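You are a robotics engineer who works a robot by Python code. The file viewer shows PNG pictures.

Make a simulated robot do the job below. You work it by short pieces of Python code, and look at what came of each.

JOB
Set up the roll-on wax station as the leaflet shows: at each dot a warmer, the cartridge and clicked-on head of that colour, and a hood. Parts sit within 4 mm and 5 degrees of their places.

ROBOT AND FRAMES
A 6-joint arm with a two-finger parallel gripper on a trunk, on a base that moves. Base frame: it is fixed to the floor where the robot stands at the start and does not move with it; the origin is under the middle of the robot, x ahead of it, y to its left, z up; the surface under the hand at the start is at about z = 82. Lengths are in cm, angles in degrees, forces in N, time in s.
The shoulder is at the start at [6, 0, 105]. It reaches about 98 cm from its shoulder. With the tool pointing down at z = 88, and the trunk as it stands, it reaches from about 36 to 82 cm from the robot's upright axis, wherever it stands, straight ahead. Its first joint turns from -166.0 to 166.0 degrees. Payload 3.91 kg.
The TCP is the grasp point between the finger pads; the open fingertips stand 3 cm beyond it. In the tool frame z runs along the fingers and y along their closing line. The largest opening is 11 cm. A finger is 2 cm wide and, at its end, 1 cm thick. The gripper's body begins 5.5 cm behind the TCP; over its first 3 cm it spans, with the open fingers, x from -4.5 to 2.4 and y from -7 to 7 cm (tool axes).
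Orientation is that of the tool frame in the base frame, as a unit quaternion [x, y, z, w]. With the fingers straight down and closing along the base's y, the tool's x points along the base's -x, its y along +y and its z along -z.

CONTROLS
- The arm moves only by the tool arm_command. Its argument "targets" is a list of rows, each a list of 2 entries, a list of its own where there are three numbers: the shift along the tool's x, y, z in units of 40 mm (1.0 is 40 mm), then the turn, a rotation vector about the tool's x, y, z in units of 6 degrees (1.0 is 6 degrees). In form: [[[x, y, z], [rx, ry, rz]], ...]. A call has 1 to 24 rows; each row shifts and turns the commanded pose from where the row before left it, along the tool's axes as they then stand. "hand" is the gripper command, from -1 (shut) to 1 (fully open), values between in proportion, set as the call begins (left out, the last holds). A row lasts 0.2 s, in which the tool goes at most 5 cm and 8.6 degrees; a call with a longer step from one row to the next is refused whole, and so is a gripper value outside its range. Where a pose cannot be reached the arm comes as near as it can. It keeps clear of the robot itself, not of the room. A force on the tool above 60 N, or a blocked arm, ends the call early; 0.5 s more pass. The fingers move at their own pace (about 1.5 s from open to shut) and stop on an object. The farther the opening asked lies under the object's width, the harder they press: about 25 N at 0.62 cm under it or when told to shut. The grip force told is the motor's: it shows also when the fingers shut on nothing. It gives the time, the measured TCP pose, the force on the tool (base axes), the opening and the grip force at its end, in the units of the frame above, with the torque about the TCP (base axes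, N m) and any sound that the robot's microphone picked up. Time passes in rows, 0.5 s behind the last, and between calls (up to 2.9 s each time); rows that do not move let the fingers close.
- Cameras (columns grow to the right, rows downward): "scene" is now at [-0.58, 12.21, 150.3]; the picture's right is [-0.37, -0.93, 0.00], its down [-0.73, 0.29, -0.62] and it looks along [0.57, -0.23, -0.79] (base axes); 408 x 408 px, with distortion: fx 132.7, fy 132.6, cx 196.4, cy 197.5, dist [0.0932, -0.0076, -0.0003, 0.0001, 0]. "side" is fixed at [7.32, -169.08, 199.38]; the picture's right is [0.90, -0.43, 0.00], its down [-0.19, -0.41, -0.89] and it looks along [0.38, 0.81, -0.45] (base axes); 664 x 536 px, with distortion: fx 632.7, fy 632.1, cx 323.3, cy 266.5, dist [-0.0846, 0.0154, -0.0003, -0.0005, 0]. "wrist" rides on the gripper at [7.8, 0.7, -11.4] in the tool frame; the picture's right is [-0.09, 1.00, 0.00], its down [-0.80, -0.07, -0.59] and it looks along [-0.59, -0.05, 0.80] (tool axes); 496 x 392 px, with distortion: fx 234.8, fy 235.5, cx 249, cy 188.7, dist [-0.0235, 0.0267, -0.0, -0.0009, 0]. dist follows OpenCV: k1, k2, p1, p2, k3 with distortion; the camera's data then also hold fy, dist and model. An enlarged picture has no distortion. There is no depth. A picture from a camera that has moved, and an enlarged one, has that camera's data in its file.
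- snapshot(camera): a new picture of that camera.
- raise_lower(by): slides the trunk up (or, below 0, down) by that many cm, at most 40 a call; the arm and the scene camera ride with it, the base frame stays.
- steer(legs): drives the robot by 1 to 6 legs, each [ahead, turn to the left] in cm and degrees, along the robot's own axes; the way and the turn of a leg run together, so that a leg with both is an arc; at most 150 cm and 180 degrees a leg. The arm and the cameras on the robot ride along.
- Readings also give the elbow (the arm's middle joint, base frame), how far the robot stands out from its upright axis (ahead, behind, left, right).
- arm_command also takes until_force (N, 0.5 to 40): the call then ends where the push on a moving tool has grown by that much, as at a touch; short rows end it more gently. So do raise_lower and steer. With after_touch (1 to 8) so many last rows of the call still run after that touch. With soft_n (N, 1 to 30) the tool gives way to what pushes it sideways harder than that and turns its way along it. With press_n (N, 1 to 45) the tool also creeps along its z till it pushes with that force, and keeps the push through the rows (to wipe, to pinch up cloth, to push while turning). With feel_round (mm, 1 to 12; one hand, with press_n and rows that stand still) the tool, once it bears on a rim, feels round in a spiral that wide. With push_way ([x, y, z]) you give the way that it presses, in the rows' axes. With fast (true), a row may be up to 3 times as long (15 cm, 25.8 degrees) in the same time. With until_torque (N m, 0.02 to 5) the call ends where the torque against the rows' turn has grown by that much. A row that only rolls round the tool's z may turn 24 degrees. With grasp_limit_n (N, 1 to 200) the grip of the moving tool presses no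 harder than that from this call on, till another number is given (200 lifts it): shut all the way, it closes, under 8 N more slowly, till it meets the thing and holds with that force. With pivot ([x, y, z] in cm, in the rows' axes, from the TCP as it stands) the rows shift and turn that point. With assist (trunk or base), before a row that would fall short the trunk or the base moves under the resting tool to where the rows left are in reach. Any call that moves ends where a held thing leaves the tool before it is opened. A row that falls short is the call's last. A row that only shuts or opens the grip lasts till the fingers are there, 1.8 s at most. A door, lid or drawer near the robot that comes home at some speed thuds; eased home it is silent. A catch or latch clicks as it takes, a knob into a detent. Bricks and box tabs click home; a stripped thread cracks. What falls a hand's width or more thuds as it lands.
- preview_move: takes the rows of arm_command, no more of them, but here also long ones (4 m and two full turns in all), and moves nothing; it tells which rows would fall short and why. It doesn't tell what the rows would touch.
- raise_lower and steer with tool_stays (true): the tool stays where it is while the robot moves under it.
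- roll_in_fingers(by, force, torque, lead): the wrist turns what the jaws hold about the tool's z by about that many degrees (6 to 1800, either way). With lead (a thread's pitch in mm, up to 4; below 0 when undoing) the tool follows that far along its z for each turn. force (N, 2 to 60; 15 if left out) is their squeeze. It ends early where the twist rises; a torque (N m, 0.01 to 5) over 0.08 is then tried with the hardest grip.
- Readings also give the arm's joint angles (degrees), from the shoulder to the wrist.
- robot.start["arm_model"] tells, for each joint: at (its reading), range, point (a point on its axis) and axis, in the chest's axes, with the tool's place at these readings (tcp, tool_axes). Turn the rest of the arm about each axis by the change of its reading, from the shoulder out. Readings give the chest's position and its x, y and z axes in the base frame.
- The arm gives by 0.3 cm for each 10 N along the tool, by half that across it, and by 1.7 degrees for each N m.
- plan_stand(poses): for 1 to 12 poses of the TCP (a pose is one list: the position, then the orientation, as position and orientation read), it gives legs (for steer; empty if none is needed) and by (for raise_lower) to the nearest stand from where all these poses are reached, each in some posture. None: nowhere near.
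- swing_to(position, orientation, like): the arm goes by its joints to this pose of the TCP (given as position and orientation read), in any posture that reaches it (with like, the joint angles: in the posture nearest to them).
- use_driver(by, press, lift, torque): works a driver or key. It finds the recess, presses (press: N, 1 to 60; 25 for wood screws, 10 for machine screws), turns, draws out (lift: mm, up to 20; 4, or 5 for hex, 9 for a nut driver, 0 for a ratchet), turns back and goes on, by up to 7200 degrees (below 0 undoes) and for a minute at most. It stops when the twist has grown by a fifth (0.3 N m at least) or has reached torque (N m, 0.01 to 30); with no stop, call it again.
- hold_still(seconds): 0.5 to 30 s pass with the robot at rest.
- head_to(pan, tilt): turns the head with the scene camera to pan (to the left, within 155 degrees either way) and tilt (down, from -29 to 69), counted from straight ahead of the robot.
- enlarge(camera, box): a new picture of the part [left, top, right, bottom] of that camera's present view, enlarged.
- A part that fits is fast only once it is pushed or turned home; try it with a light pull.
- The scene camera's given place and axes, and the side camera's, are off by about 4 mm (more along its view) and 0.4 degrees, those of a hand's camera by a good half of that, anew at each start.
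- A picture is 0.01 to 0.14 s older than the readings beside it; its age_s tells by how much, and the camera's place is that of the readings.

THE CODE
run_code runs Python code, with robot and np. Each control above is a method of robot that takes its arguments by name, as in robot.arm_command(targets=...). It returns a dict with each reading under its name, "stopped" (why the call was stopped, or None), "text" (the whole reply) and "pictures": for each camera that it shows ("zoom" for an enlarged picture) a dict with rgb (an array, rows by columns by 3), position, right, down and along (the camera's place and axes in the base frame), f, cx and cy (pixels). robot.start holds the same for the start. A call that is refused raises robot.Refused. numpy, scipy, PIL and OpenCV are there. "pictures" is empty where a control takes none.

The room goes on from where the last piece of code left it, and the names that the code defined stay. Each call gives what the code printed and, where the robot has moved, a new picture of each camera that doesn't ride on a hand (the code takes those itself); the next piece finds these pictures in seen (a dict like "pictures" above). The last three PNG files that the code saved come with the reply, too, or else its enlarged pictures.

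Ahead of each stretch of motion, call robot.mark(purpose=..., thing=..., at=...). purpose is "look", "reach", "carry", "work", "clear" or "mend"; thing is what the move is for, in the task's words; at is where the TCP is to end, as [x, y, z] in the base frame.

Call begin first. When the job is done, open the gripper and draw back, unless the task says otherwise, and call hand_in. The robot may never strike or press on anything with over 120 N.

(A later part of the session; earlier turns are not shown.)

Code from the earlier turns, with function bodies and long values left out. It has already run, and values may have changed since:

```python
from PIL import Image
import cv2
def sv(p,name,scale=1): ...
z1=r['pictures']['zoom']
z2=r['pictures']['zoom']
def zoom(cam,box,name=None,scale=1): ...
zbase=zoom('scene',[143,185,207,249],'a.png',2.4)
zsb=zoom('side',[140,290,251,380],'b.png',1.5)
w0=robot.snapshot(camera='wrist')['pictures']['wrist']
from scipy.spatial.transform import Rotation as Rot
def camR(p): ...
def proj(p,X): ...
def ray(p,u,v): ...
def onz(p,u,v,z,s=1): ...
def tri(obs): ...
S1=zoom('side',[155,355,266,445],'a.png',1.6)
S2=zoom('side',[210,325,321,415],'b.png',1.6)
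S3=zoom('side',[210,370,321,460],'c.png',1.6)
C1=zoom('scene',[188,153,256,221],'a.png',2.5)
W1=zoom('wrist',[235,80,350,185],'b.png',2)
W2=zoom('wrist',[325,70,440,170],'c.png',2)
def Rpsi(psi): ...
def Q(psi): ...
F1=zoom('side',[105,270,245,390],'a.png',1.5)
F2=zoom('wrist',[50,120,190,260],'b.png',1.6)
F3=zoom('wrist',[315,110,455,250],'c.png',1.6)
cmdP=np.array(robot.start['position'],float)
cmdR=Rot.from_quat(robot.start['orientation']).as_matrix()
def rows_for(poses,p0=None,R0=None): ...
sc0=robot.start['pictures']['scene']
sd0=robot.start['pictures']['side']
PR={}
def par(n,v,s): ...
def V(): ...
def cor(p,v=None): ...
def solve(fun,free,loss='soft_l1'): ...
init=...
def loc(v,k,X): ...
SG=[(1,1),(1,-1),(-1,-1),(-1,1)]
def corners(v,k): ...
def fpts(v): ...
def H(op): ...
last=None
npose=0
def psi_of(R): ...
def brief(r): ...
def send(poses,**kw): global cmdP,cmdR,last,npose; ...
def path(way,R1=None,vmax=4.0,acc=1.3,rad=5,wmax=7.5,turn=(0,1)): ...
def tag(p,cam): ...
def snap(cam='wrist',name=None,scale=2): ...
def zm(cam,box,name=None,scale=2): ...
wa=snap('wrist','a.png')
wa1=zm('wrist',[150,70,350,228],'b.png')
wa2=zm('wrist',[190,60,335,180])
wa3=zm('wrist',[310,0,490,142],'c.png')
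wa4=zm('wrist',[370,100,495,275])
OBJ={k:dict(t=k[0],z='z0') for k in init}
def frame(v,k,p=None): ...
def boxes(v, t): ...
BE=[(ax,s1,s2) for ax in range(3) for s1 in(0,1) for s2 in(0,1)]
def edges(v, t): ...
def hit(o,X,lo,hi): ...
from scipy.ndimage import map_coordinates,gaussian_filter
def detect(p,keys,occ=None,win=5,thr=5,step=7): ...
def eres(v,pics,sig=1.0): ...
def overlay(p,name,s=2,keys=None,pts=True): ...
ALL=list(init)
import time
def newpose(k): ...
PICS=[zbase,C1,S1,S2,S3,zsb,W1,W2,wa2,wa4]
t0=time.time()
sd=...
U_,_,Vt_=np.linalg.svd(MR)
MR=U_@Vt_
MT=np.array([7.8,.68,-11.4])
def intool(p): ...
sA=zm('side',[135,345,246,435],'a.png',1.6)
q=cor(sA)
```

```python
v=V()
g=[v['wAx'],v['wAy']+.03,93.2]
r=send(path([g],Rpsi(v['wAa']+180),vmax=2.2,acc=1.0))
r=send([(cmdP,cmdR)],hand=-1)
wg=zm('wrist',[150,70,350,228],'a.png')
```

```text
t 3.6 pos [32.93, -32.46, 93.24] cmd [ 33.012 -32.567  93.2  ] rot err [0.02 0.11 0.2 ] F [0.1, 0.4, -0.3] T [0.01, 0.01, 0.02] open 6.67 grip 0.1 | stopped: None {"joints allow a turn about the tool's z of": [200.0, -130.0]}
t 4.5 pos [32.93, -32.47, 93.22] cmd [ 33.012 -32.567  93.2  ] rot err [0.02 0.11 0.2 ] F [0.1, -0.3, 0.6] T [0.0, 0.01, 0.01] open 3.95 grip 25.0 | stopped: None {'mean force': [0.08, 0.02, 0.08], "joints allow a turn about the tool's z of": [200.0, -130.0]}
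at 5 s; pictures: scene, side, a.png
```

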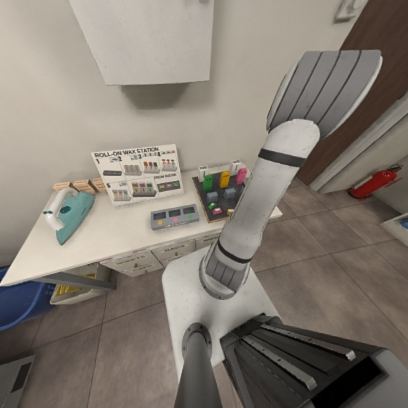

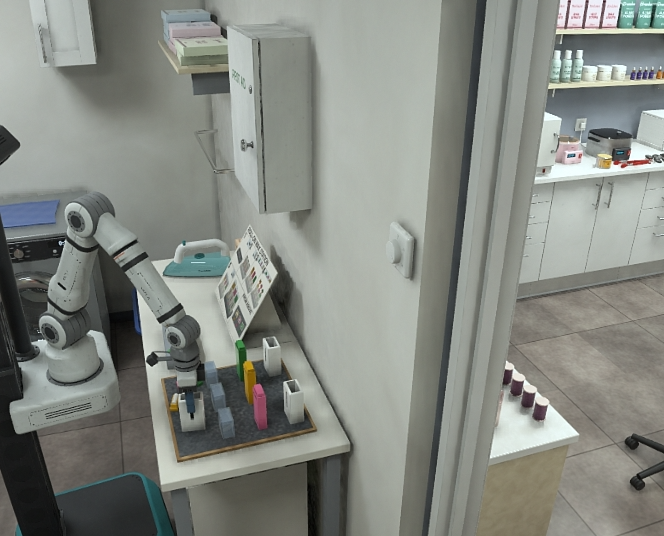

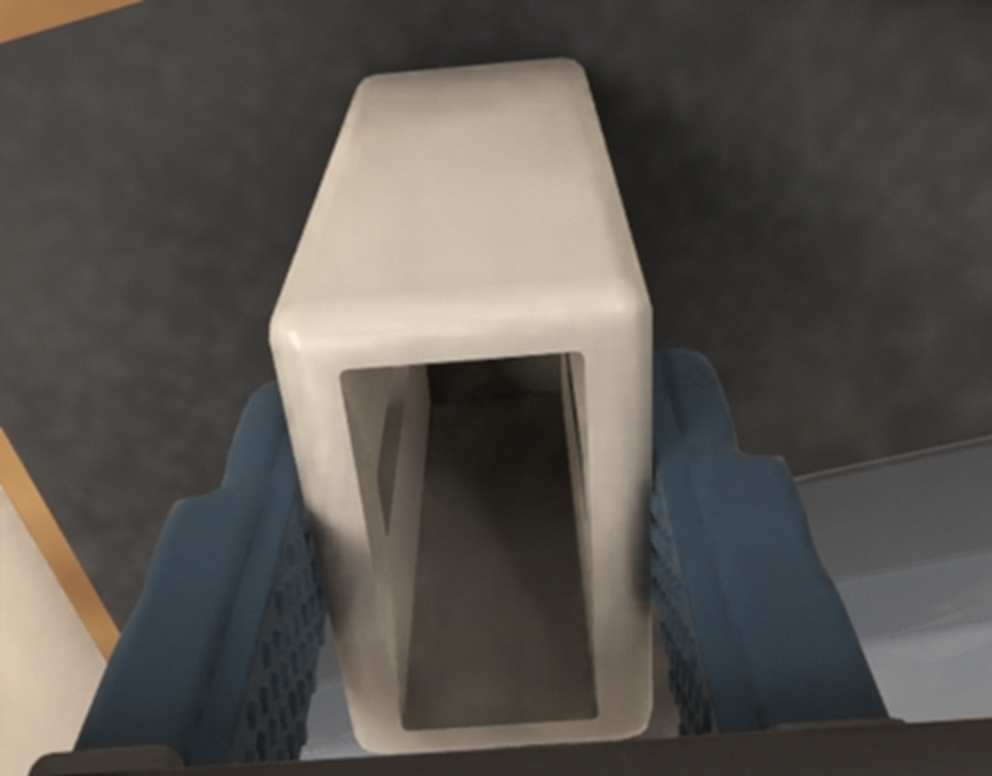

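```python
wg['cmd']=(cmdP.copy(),cmdR.copy())
for p in (wa,wa1,wa2,wa3,wa4): p['cmd']=(np.array([32.91,-32.709,99.]),Rpsi(180-15.52))
for p in (w0,W1,W2): p['cmd']=(np.array([26.12-.14,-39.03-.01,112.47]),Rpsi(180))
_tag=tag
def tag(p,cam):
    p=_tag(p,cam); p['cmd']=(cmdP.copy(),cmdR.copy()); return p
def slot(n,v=None):
    v=v or V(); return loc(v,'B',[n*v['Bp'],0,0])[0][:2]
sY=slot(1); PSI=v['Ba']+180
ps=path([[cmdP[0],cmdP[1],102.5],[sY[0],sY[1],102.5],[*sY,98]],Rpsi(PSI),turn=(.1,.92),rad=6)
print(len(ps),robot.preview_move(targets=rows_for(ps))['text'])
robot.mark(purpose='carry',thing='warmer',at=[*sY,93.2])
r=send(ps)
wb=snap('wrist','a.png'); wb1=zm('wrist',[130,38,370,228],'b.png'); sb1=zm('side',[150,270,261,360],'c.png',1.6)
```

```text
19 every row is in reach
t 8.7 pos [41.96, 17.2, 97.97] cmd [41.865 17.2   98.   ] rot err [ 0.03  0.32 -0.07] F [-0.4, 0.7, -1.9] T [-0.03, -0.01, 0.01] open 3.95 grip 24.7 | stopped: None {"joints allow a turn about the tool's z of": [220.0, -110.0]}
at 9 s; pictures: scene, side, a.png, b.png, c.png
```

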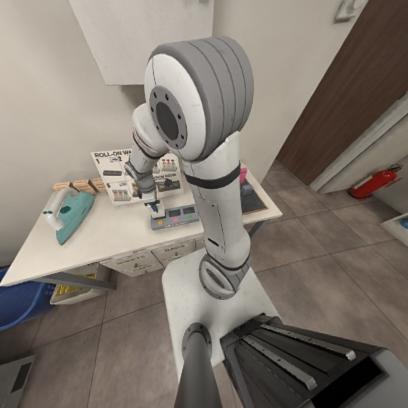

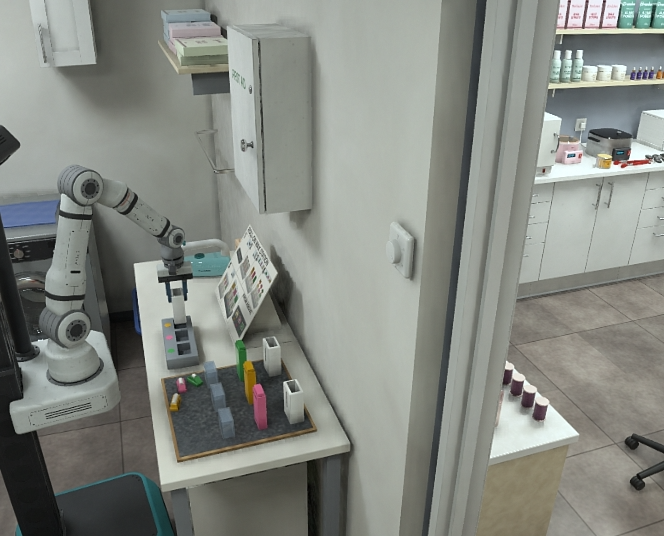

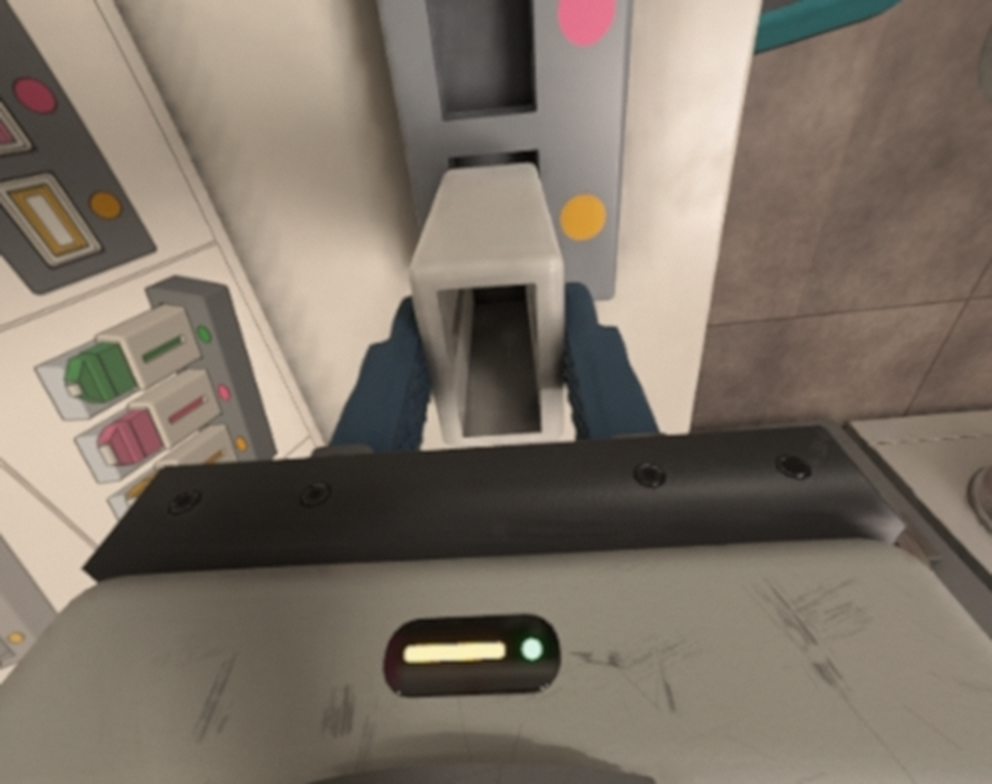

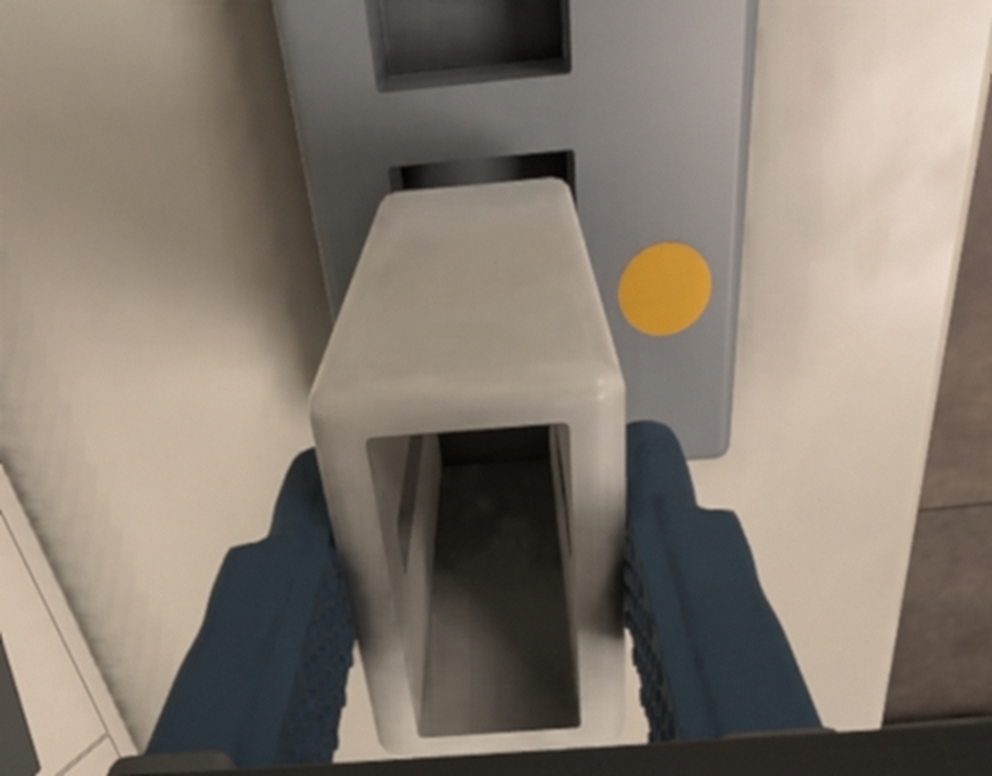

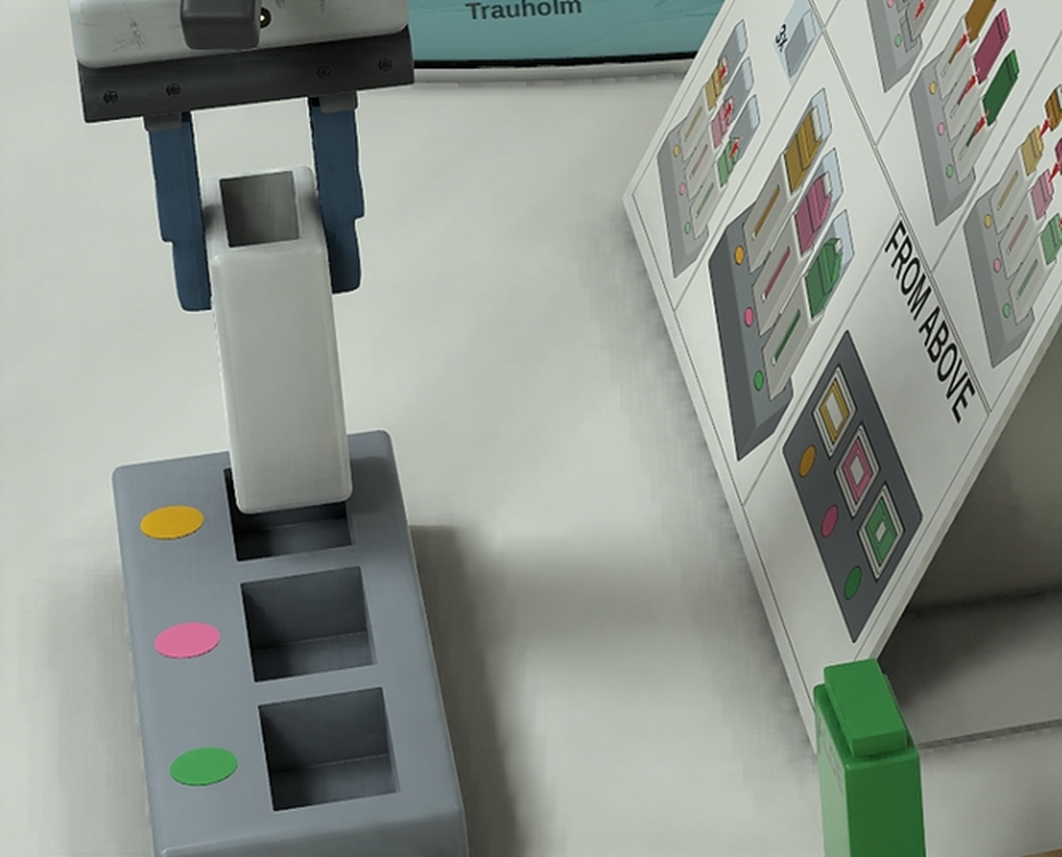

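```python
def usecmd(p):
    P_,R_=p['cmd']; p['tcp'],p['tR']=P_,R_
    if p['cam']=='wrist':
        p.setdefault('raw',(p['position'],camR(p)))
        p['position']=P_+R_@MT; p['right'],p['down'],p['along']=MR@R_.T; p.pop('_R',None)
    return p
def around(cam,X,wid,name=None,scale=2):
    ref={'scene':sc0,'side':sd0}.get(cam)
    if ref is None:
        ref=dict(w0); ref['position']=cmdP+cmdR@MT; ref['right'],ref['down'],ref['along']=MR@cmdR.T
    u,w=proj(ref,X)[0]; Hh,Ww=ref['rgb'].shape[:2]; h=wid*Hh/Ww
    l=np.clip(u-wid/2,0,Ww-wid); t=np.clip(w-h/2,0,Hh-h)
    return usecmd(zm(cam,[l,t,l+wid,t+h],name,scale))
def freeobj(k,t,pos,a,st=2.):
    OBJ[k]=dict(t=t,z=k+'z')
    par(k+'x',pos[0],1);par(k+'y',pos[1],1);par(k+'z',pos[2],1);par(k+'a',a,3);par(k+'u',0,st);par(k+'v',0,st)
def pk(k): return [k+c for c in 'xyzauv' if k+c in PR and k+c!='Bz']
def posek(p): return [p['pose']+c+str(i) for c in 'tr' for i in range(3)]
def fit(pk_,free,wins=(8,4,3),extra=[],occ=None,show=None):
    for win in wins:
        n=[detect(p,ks,occ=occ,win=win) for p,ks in pk_]; pics=[p for p,_ in pk_]
        s,sd=solve(lambda v:eres(v,pics+extra,.7),free,'cauchy')
    print('n',n,'med',[round(float(np.median(np.abs(eres(V(),[p])))),2) for p in pics+extra if p['D']])
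    print({k:(round(PR[k][0],2),round(float(sd[k]),2)) for k in (show or sd)})
for p in (W1,W2,wa2,wa3,wa4,wb,wb1,wg): usecmd(p)
wb2=usecmd(zm('wrist',[160,0,340,142]))
cb1=around('scene',[*slot(.6),91],66)
freeobj('H1','w',[*sY,88.04],PSI-180)
K=['H1','B']
free=[k for k in PR if k not in('wz','cz','hz')]
fit([(wb1,K),(wb2,K),(sb1,K),(cb1,K)],pk('H1')+posek(wb1),wins=(8,4))
fit([(wb1,K),(wb2,K),(sb1,K),(cb1,K)],free,wins=(3,),extra=PICS)
print(slot(1))
overlay(wb1,'a.png');overlay(cb1,'b.png')
```

```text
n [127, 103, 211, 153] med [0.11, 0.09, 0.22, 0.1]
{'H1x': (42.06, 0.01), 'H1y': (17.2, 0.01), 'H1z': (88.06, 0.01), 'H1a': (80.35, 0.15), 'H1u': (0.11, 0.07), 'H1v': (0.03, 0.07), 'p4t0': (-0.17, 0.02), 'p4t1': (0.09, 0.02), 'p4t2': (-0.03, 0.02), 'p4r0': (0.02, 0.06), 'p4r1': (-0.01, 0.07), 'p4r2': (0.13, 0.05)}
n [121, 104, 208, 157] med [0.1, 0.09, 0.13, 0.1, 0.18, 0.11, 0.11, 0.11, 0.1, 0.13, 0.09, 0.2, 0.12, 0.12]
{'scenet0': (-0.1, 0.11), 'scener0': (0.11, 0.07), 'scenet1': (0.04, 0.16), 'scener1': (0.07, 0.09), 'scenet2': (0.47, 0.18), 'scener2': (0.05, 0.08), 'sidet0': (-0.1, 0.28), 'sider0': (0.27, 0.03), 'sidet1': (-0.21, 0.2), 'sider1': (0.14, 0.09), 'sidet2': (-0.36, 0.38), 'sider2': (-0.08, 0.05), 'wristt0': (-0.03, 0.08), 'wristr0': (-0.09, 0.07), 'wristt1': (-0.02, 0.13), 'wristr1': (0.2, 0.09), 'wristt2': (0.05, 0.18), 'wristr2': (0.02, 0.09), 'p0t0': (0.01, 0.04), 'p0r0': (-0.06, 0.07), 'p0t1': (0.03, 0.04), 'p0r1': (0.02, 0.06), 'p0t2': (-0.0, 0.04), 'p0r2': (-0.12, 0.06), 'wAx': (32.87, 0.08), 'wAy': (-32.69, 0.08), 'wAa': (-15.83, 0.12), 'wBx': (62.06, 0.11), 'wBy': (-17.36, 0.11), 'wBa': (83.56, 0.17), 'wCx': (59.54, 0.12), 'wCy': (-40.23, 0.13), 'wCa': (83.55, 0.14), 'cGx': (52.6, 0.1), 'cGy': (-16.3, 0.09), 'cGa': (83.41, 0.19), 'cYx': (51.34, 0.1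), 'cYy': (-27.74, 0.1), 'cYa': (83.68, 0.17), 'cPx': (50.09, 0.1), 'cPy': (-39.17, 0.11), 'cPa': (83.69, 0.17), 'h1x': (43.15, 0.08), 'h1y': (-15.24, 0.08), 'h1a': (83.63, 0.15), 'h2x': (41.88, 0.08), 'h2y': (-26.68, 0.09), 'h2a': (83.73, 0.14), 'h3x': (40.62, 0.09), 'h3y': (-38.12, 0.1), 'h3a': (83.77, 0.14), 'Bx': (40.46, 0.08), 'By': (9.21, 0.08), 'Ba': (80.82, 0.1), 'wi': (5.15, 0.01), 'wj': (2.53, 0.01), 'ci': (4.32, 0.06), 'cj': (1.69, 0.03), 'hi': (5.86, 0.02), 'hj': (3.28, 0.01), 'Bi': (6.55, 0.02), 'Bj': (4.14, 0.01), 'Bz': (86.41, 0.22), 'Bp': (8.01, 0.02), 'p1t0': (-0.01, 0.04), 'p1r0': (-0.01, 0.07), 'p1t1': (-0.07, 0.04), 'p1r1': (-0.05, 0.07), 'p1t2': (0.05, 0.04), 'p1r2': (0.03, 0.06), 'wI': (6.42, 0.02), 'wJ': (4.02, 0.01), 'wr': (0.42, 0.01), 'z0': (83.23, 0.22), 'cI': (5.01, 0.03), 'cJ': (2.42, 0.02), 'cn': (0.81, 0.04), 'cr': (0.21, 0.04), 'nr': (0.06, 0.09), 'hr': (0.1, 0.02), 'BI': (25.51, 0.06), 'BJ': (10.13, 0.03), 'Bo': (1.05, 0.01), 'Br': (0.38, 0.03), 'zt': (81.9, 0.23), 'wH': (10.49, 0.02), 'cH': (11.96, 0.04), 'hH': (5.74, 0.02), 'p3t0': (-0.0, 0.05), 'p3r0': (0.0, 0.1), 'p3t1': (0.0, 0.05), 'p3r1': (0.0, 0.1), 'p3t2': (-0.0, 0.05), 'p3r2': (0.0, 0.1), 'p4t0': (0.0, 0.05), 'p4r0': (0.05, 0.08), 'p4t1': (0.03, 0.04), 'p4r1': (0.07, 0.08), 'p4t2': (-0.05, 0.04), 'p4r2': (0.1, 0.07), 'H1x': (41.93, 0.09), 'H1y': (17.12, 0.08), 'H1z': (88.04, 0.22), 'H1a': (80.36, 0.18), 'H1u': (0.05, 0.09), 'H1v': (0.11, 0.08)}
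[41.739 17.118]
at 9 s; pictures: a.png, b.png
```

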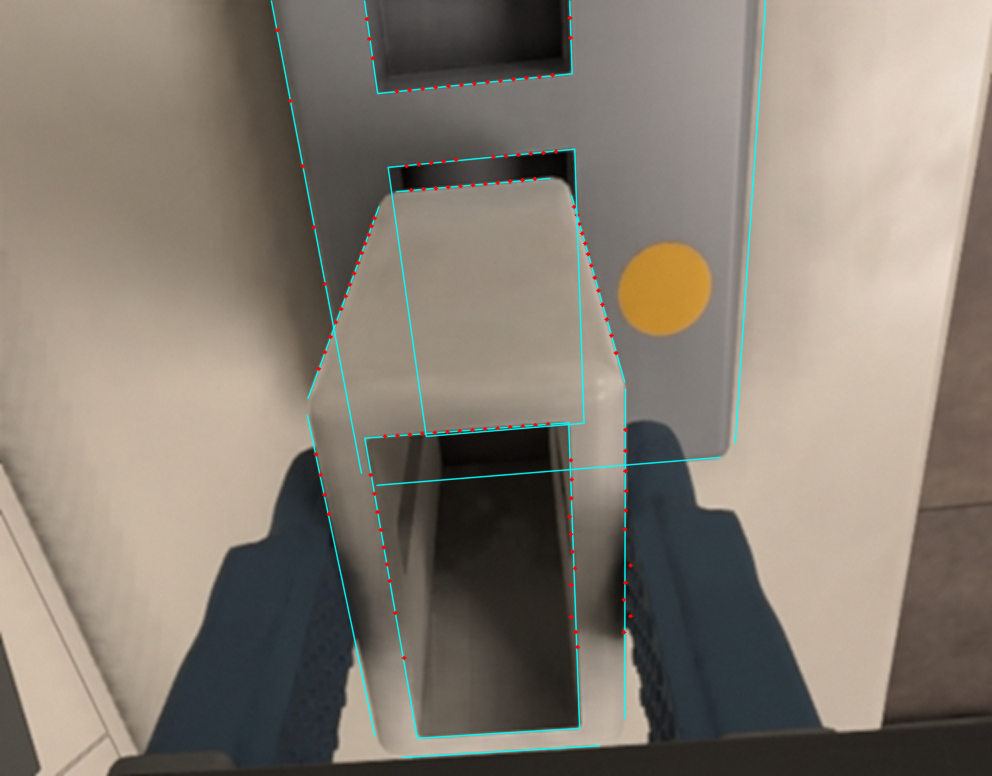

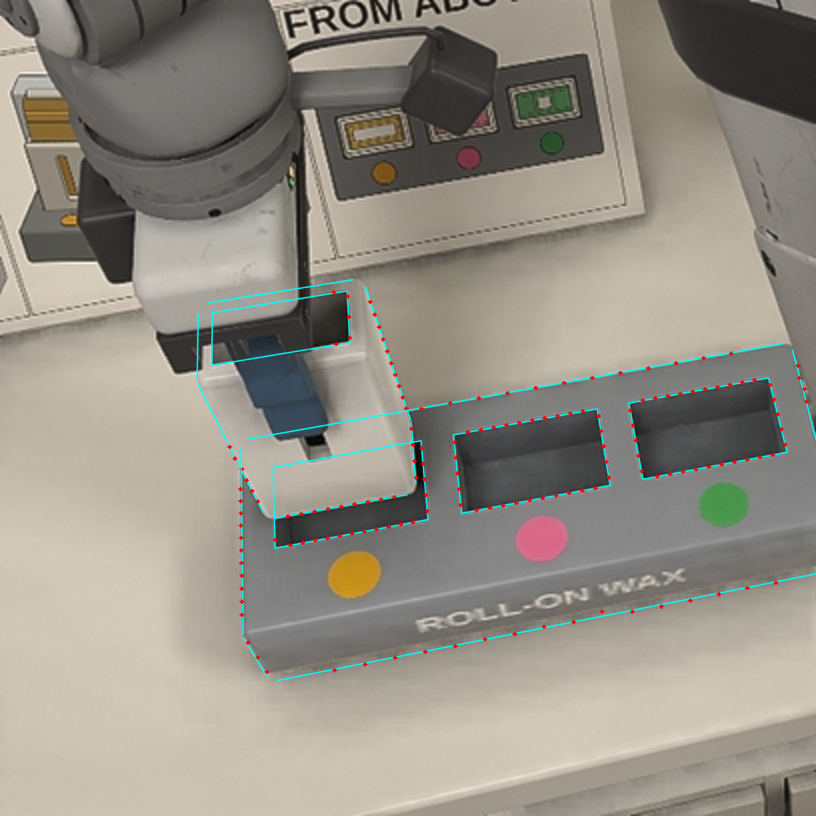

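```python
PICS+= [wb1,wb2,sb1,cb1]
def aligned(k,xy,a,tilt=(0,0)):
    # TCP pose that puts held object k upright over xy with yaw a (same height)
    v=V(); R,T=frame(v,k); Rd=Rot.from_rotvec(np.radians([*tilt,0])).as_matrix()@Rot.from_euler('z',a,degrees=True).as_matrix(); dR=Rd@R.T
    Td=np.array([*xy,T[2]]); P_=Td+dR@(cmdP-T)
    print('shift',P_-cmdP,'turn',np.degrees(Rot.from_matrix(dR).as_rotvec()),'tcp above bottom',P_[2]-T[2])
    return P_,dR@cmdR,P_[2]-T[2]
v=V()
Pn,Rn,dz=aligned('H1',slot(1),v['Ba'])
def col(Pn,Rn,zs): return [(np.array([Pn[0],Pn[1],z]),Rn) for z in zs]
zs=np.array([87.5,86.8,86.2,85.2,84.2,83.6,83.3,83.1])+dz
r=send(col(Pn,Rn,zs),until_force=5)
print(r['position'][2]-dz)
sb=around('side',[*slot(1),90],111,'a.png',1.5)
```

```text
shift [-0.216  0.002 -0.   ] turn [-0.053 -0.113  0.455] tcp above bottom 9.954923732540337
t 11.3 pos [41.66, 17.21, 93.58] cmd [41.65  17.202 93.055] rot err [-0.05 -0.12 -0.04] F [-0.5, -0.2, -1.8] T [0.01, -0.01, 0.05] open 3.95 grip 25.2 | stopped: stopped in row 8: the force on the tool changed by as much as was asked; the commanded pose now lies on the row's line, as far along as the tool got {"joints allow a turn about the tool's z of": [220.0, -110.0], 'stopped in row 8': "the force on the tool changed by as much as was asked; the commanded pose now lies on the row's line, as far along as the tool got"}
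83.62507626745966
at 11 s; pictures: scene, side, a.png
```

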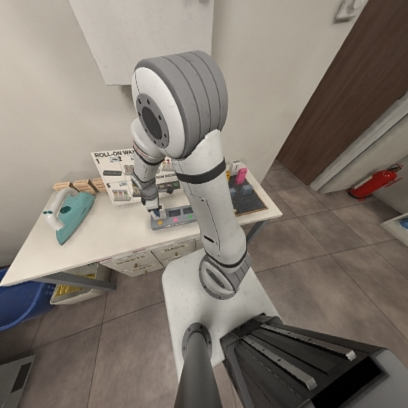

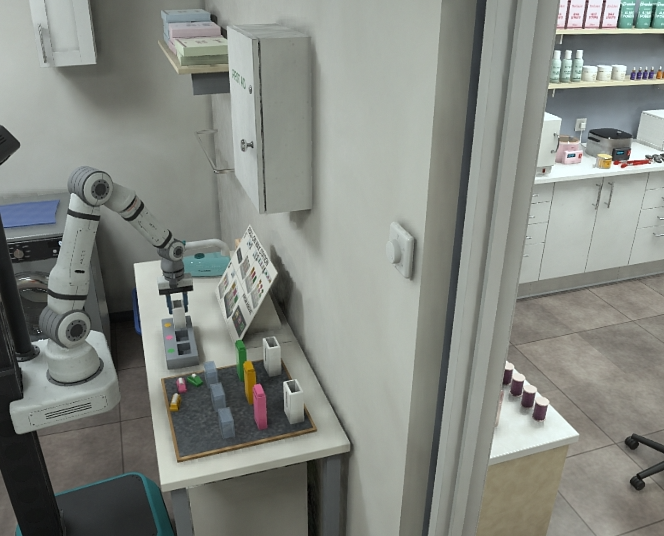

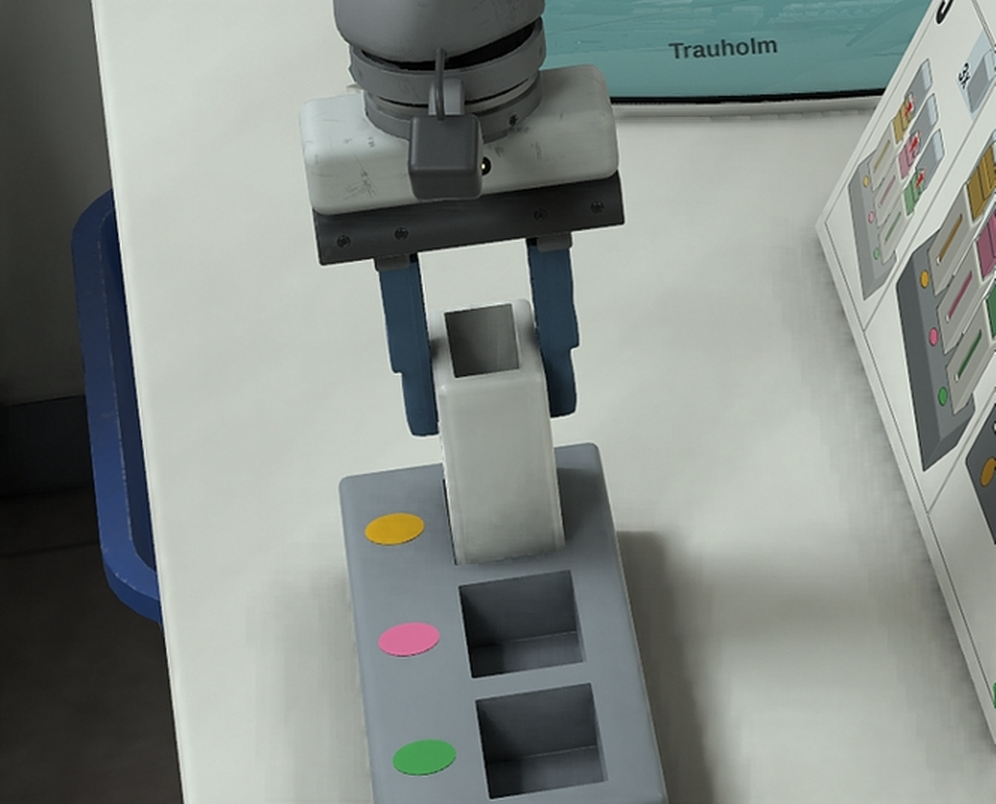

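```python
cmdP=np.array([Pn[0],Pn[1],cmdP[2]])
def brief(r):
    R=Rot.from_quat(r['orientation']).as_matrix()
    print('t',r['clock'],'pos',r['position'],'cmd',cmdP,'rot err',np.degrees(Rot.from_matrix(R@cmdR.T).as_rotvec()).round(2),'F',r['ft_force'],'T',r['ft_torque'],'open',r['opening'],'grip',r['finger_force'],'chest z',r['chest position'][2],'| stopped:',r['stopped'],
      {k:r[k] for k in r if k not in robot.start and k!='pictures' and not k.startswith(('joints allow','stopped in'))})
def send(poses,**kw):
    global cmdP,cmdR,last,npose
    p0=cmdP.copy(); r=robot.arm_command(targets=rows_for(poses),**kw)
    cmdP=np.array(poses[-1][0],float); cmdR=poses[-1][1]; last=r; npose+=1
    if r['stopped'] or 'press_n' in kw or 'soft_n' in kw:
        m=np.array(r['position'],float); W=[p0]+[np.array(p[0],float) for p in poses]
        c=np.concatenate([np.linspace(a,b,100) for a,b in zip(W[:-1],W[1:])]); c=c[np.argmin(np.linalg.norm(c-m,axis=1))]
        cmdP=c if np.linalg.norm(c-m)<.3 and 'press_n' not in kw else m
    brief(r); return r
def stay(n=1): return [(cmdP.copy(),cmdR.copy())]*n
v=V()
robot.mark(purpose='clear',thing='warmer',at=[cmdP[0],cmdP[1],101])
send(stay(),hand=H(6.6))
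k='wB'; xy=[v[k+'x'],v[k+'y']]
robot.mark(purpose='reach',thing='warmer',at=[*xy,93.2])
send(path([[cmdP[0],cmdP[1],102],[*xy,102],[*xy,98.8]],Rpsi(v[k+'a']+180),rad=4))
w1=usecmd(zm('wrist',[130,10,370,200],'a.png')); s1=around('side',[*xy,110],250,'b.png',1.3)
fit([(w1,[k])],posek(w1))
```

```text
t 12.1 pos [41.68, 17.22, 93.56] cmd [41.65  17.202 93.58 ] rot err [-0.05 -0.12 -0.04] F [0.2, 0.3, -1.1] T [0.02, 0.04, -0.02] open 6.58 grip 0.1 chest z 104.87 | stopped: None {'mean force': [-0.07, 0.06, -0.16]}
t 15.8 pos [62.11, -17.48, 98.98] cmd [ 62.061 -17.356  98.8  ] rot err [-0.01 -0.16 -0.37] F [-0.5, -0.6, -0.5] T [0.02, -0.03, -0.01] open 6.58 grip 0.1 chest z 104.87 | stopped: None {}
n [107] med [0.18]
{'p7t0': (0.09, 0.02), 'p7t1': (-0.15, 0.02), 'p7t2': (-0.17, 0.02), 'p7r0': (0.15, 0.06), 'p7r1': (0.01, 0.08), 'p7r2': (0.03, 0.07)}
at 16 s; pictures: scene, side, a.png, b.png
```

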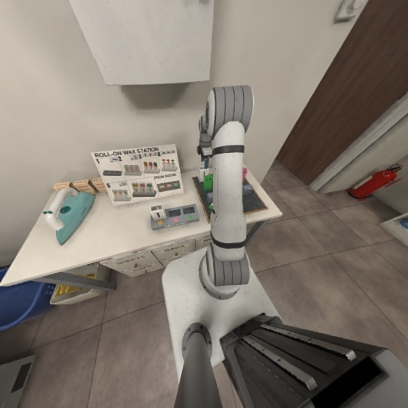

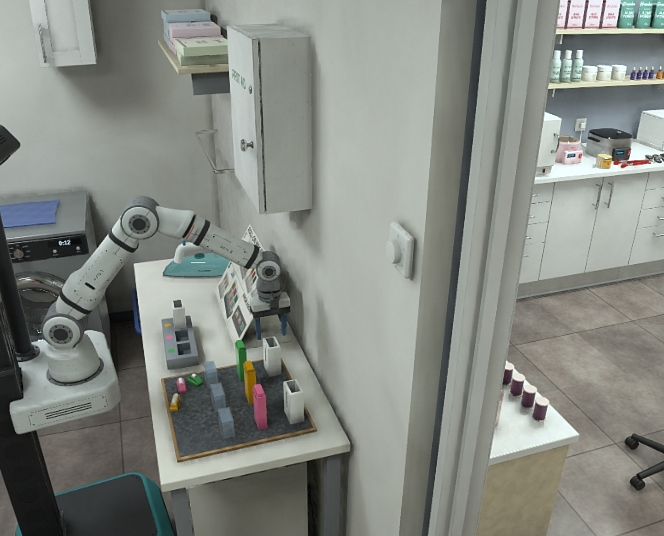

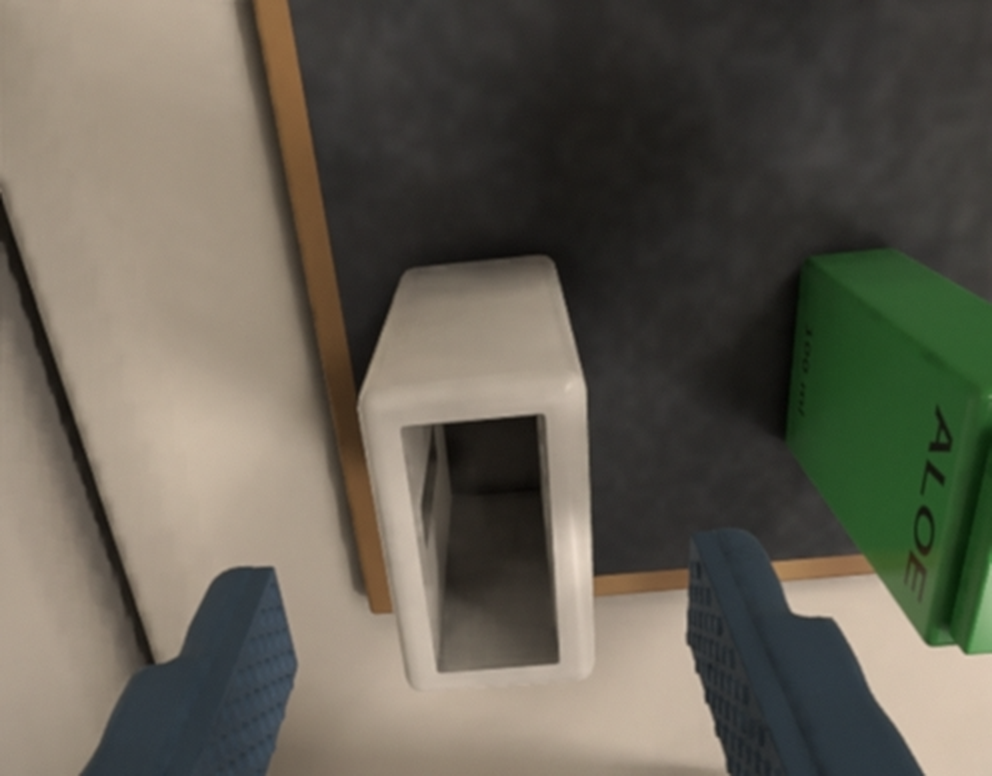

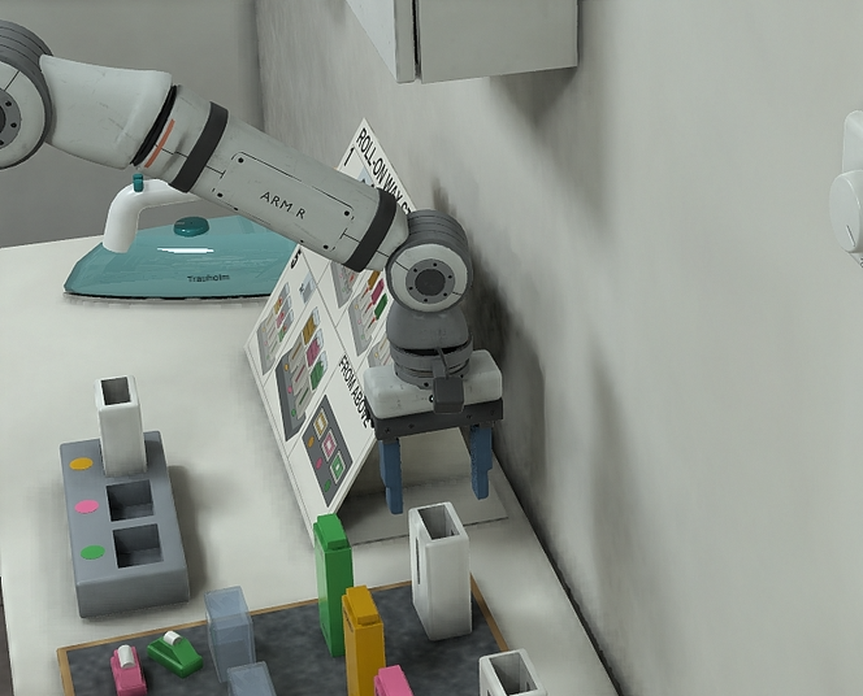

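```python
def seen_shift(p,X):
    # where world point X lies in the frame of the commanded pose
    a=cor(p); q=dict(p); q['pose']=None; b=cor(q)
    return b['position']+camR(b).T@camR(a)@(np.array(X)-a['position'])
g=seen_shift(w1,[*xy,93.2]); print(g); g[2]=93.2
send(path([g],vmax=2.2,acc=1.0))
r=send(stay(),hand=-1)
assert 3.8<r['opening']<4.1
sP=slot(0); PSI=V()['Ba']+180
robot.mark(purpose='carry',thing='warmer',at=[*sP,93.6])
send(path([[cmdP[0],cmdP[1],103],[55.5,-6.5,103],[*sP,103],[*sP,98]],Rpsi(PSI),rad=6,turn=(.1,.9)))
def measure_held(name,t,n,zb,others,scene=True):
    xy=slot(n); freeobj(name,t,[cmdP[0],cmdP[1],zb],psi_of(cmdR)-180)
    a=usecmd(zm('wrist',[130,38,370,228])); b=around('side',[*xy,zb+2],111); K=[name]+others; L=[(a,K),(b,K)]
    c=around('scene',[*xy,zb+2],66)
    if scene: L.append((c,K))
    fit(L,pk(name)+posek(a)+sum([pk(o) for o in others if o!='B'],[]),wins=(7,4,3))
    c['keys']=K
    overlay(a,'a.png');overlay(b,'b.png',1.4);overlay(c,'c.png',1.6); return a,b,c
freeobj('WY','w',[*slot(1),83.62],PSI-180,.5)
m2=measure_held('H2','w',0,88.03,['B','WY']); print(slot(0),slot(1))
```

```text
[ 62.214 -17.114  93.174]
t 17.2 pos [62.32, -17.41, 93.3] cmd [ 62.214 -17.114  93.2  ] rot err [-0.09 -0.08 -0.37] F [-0.3, -0.3, 0.7] T [0.02, -0.01, 0.04] open 6.58 grip 0.1 chest z 104.87 | stopped: None {}
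t 18.4 pos [62.31, -17.29, 93.26] cmd [ 62.214 -17.114  93.2  ] rot err [-0.09 -0.08 -0.37] F [0.5, -0.3, 0.2] T [-0.01, -0.01, 0.0] open 3.98 grip 24.8 chest z 104.88 | stopped: None {'mean force': [-0.05, -0.27, -0.06]}
t 21.8 pos [40.32, 9.28, 97.8] cmd [40.461  9.211 98.   ] rot err [-0.07  0.09  0.1 ] F [0.0, -0.2, -0.5] T [-0.01, -0.02, -0.01] open 3.98 grip 24.8 chest z 104.87 | stopped: None {}
n [132, 181, 167] med [0.14, 0.18, 0.13]
{'H2x': (40.29, 0.01), 'H2y': (9.15, 0.01), 'H2z': (87.91, 0.01), 'H2a': (80.82, 0.12), 'H2u': (-0.22, 0.09), 'H2v': (0.27, 0.07), 'p10t0': (0.2, 0.02), 'p10t1': (-0.1, 0.02), 'p10t2': (-0.05, 0.02), 'p10r0': (0.15, 0.07), 'p10r1': (0.12, 0.07), 'p10r2': (-0.19, 0.07), 'WYx': (41.91, 0.24), 'WYy': (17.08, 0.05), 'WYz': (83.42, 0.29), 'WYa': (80.98, 0.71), 'WYu': (0.14, 0.29), 'WYv': (0.03, 0.44)}
[40.461  9.211] [41.739 17.118]
at 22 s; pictures: scene, side, a.png, b.png, c.png
```

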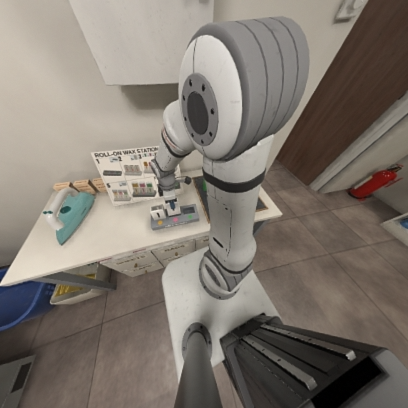

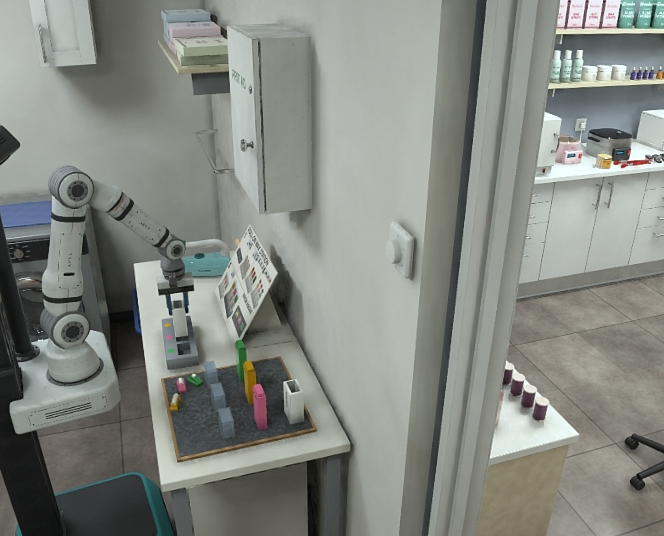

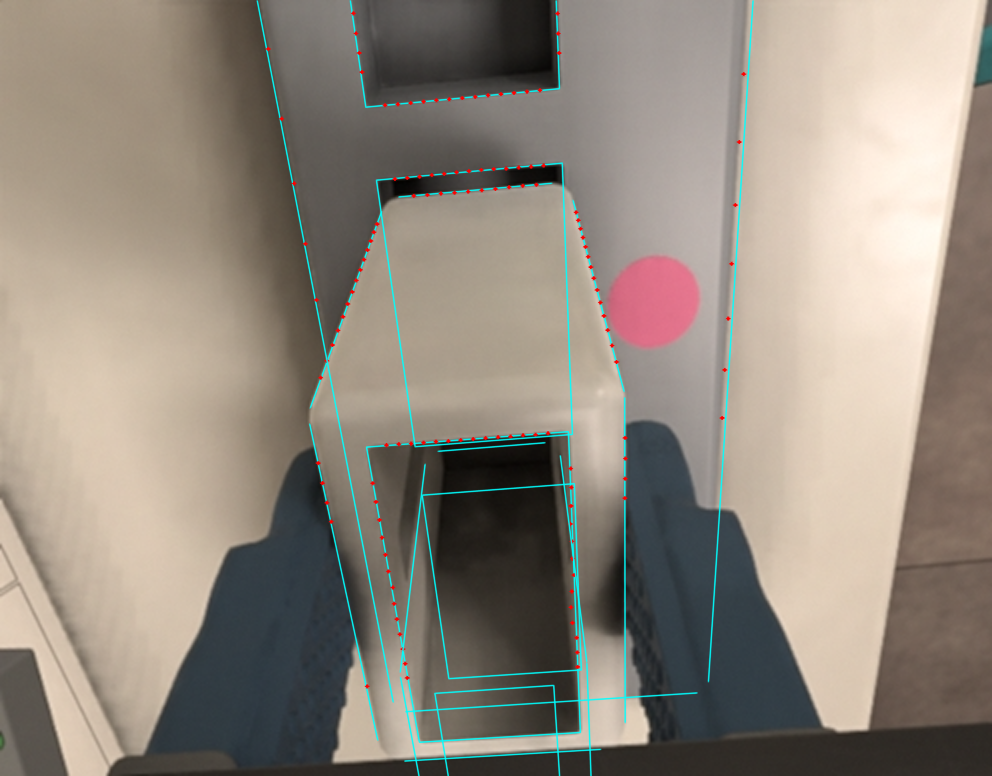

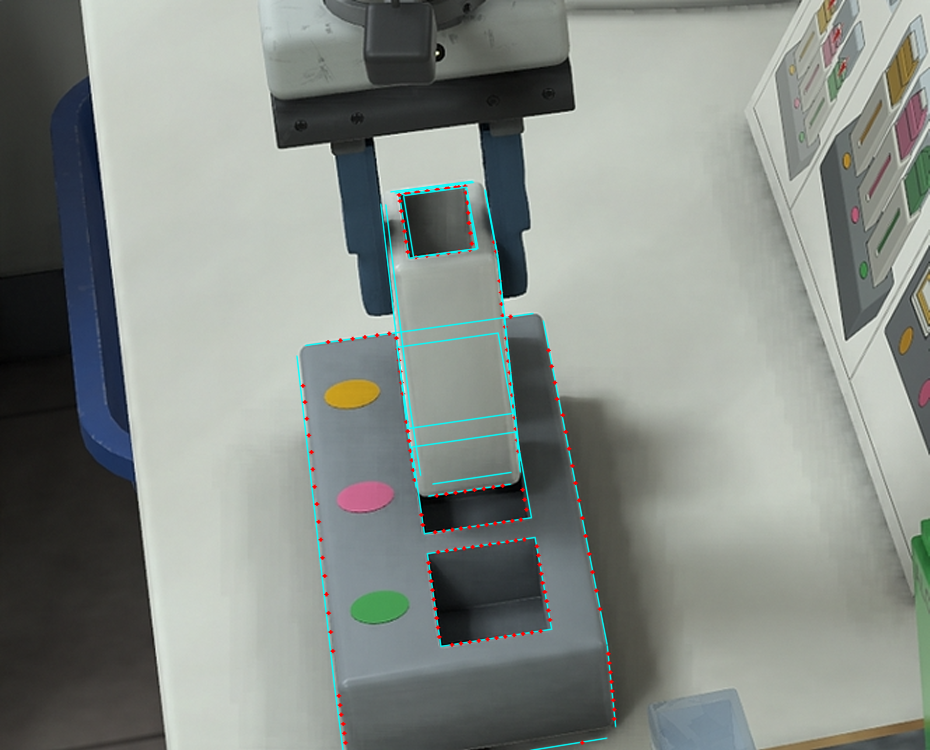

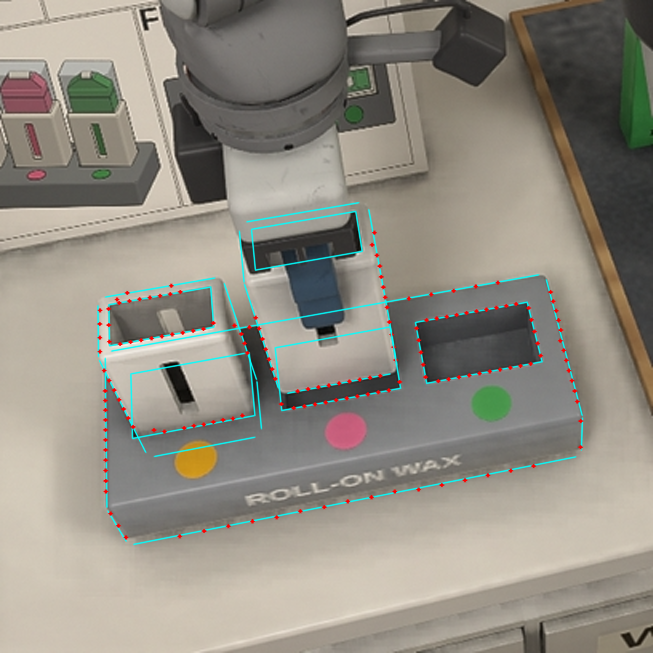

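```python
v=V()
Pn,Rn,dz=aligned('H2',slot(0),v['Ba'])
r=send(col(Pn,Rn,np.array([87.4,86.8,86.2,85.2,84.2,83.7,83.4,83.15])+dz),until_force=5)
zb=r['position'][2]-dz; print('bottom',zb)
assert zb<83.9
robot.mark(purpose='clear',thing='warmer',at=[cmdP[0],cmdP[1],101])
send(stay(),hand=H(6.6))
k='wC'; xy=[v[k+'x'],v[k+'y']]
robot.mark(purpose='reach',thing='warmer',at=[*xy,93.2])
send(path([[cmdP[0],cmdP[1],102],[*xy,102],[*xy,98.8]],Rpsi(v[k+'a']+180),rad=4))
def newpose(k):
    for i in range(3): par(f'{k}t{i}',0,.15); par(f'{k}r{i}',0,.18)
w2=usecmd(zm('wrist',[130,10,370,200],'a.png'))
fit([(w2,[k])],posek(w2)); print(seen_shift(w2,[*xy,93.2]))
st1=around('scene',[*slot(0),89],66,'b.png'); st2=around('side',[*slot(0),89],111,'c.png',1.4)
```

```text
shift [0.123 0.02  0.001] turn [ 0.218 -0.266 -0.003] tcp above bottom 10.093213005622033
t 24.5 pos [40.56, 9.24, 93.68] cmd [40.584  9.231 93.681] rot err [0.09 0.08 0.1 ] F [1.1, -0.1, -2.1] T [0.03, 0.01, -0.01] open 3.98 grip 25.1 chest z 104.87 | stopped: stopped in row 8: the force on the tool changed by as much as was asked; the commanded pose now lies on the row's line, as far along as the tool got {}
bottom 83.58678699437797
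t 25.2 pos [40.57, 9.24, 93.67] cmd [40.584  9.231 93.681] rot err [0.09 0.08 0.1 ] F [-0.2, -0.5, 0.5] T [0.0, 0.02, -0.01] open 6.56 grip 0.1 chest z 104.87 | stopped: None {'mean force': [0.09, 0.02, -0.13]}
t 29.5 pos [59.56, -40.35, 98.86] cmd [ 59.539 -40.231  98.8  ] rot err [ 0.   -0.   -0.04] F [0.0, -0.9, 0.7] T [-0.04, 0.01, -0.02] open 6.56 grip 0.0 chest z 104.87 | stopped: None {}
n [117] med [0.13]
{'p13t0': (0.15, 0.04), 'p13t1': (-0.22, 0.03), 'p13t2': (-0.23, 0.03), 'p13r0': (0.01, 0.08), 'p13r1': (0.02, 0.11), 'p13r2': (0.05, 0.09)}
[ 59.763 -39.955  93.148]
at 29 s; pictures: scene, side, a.png, b.png, c.png
```

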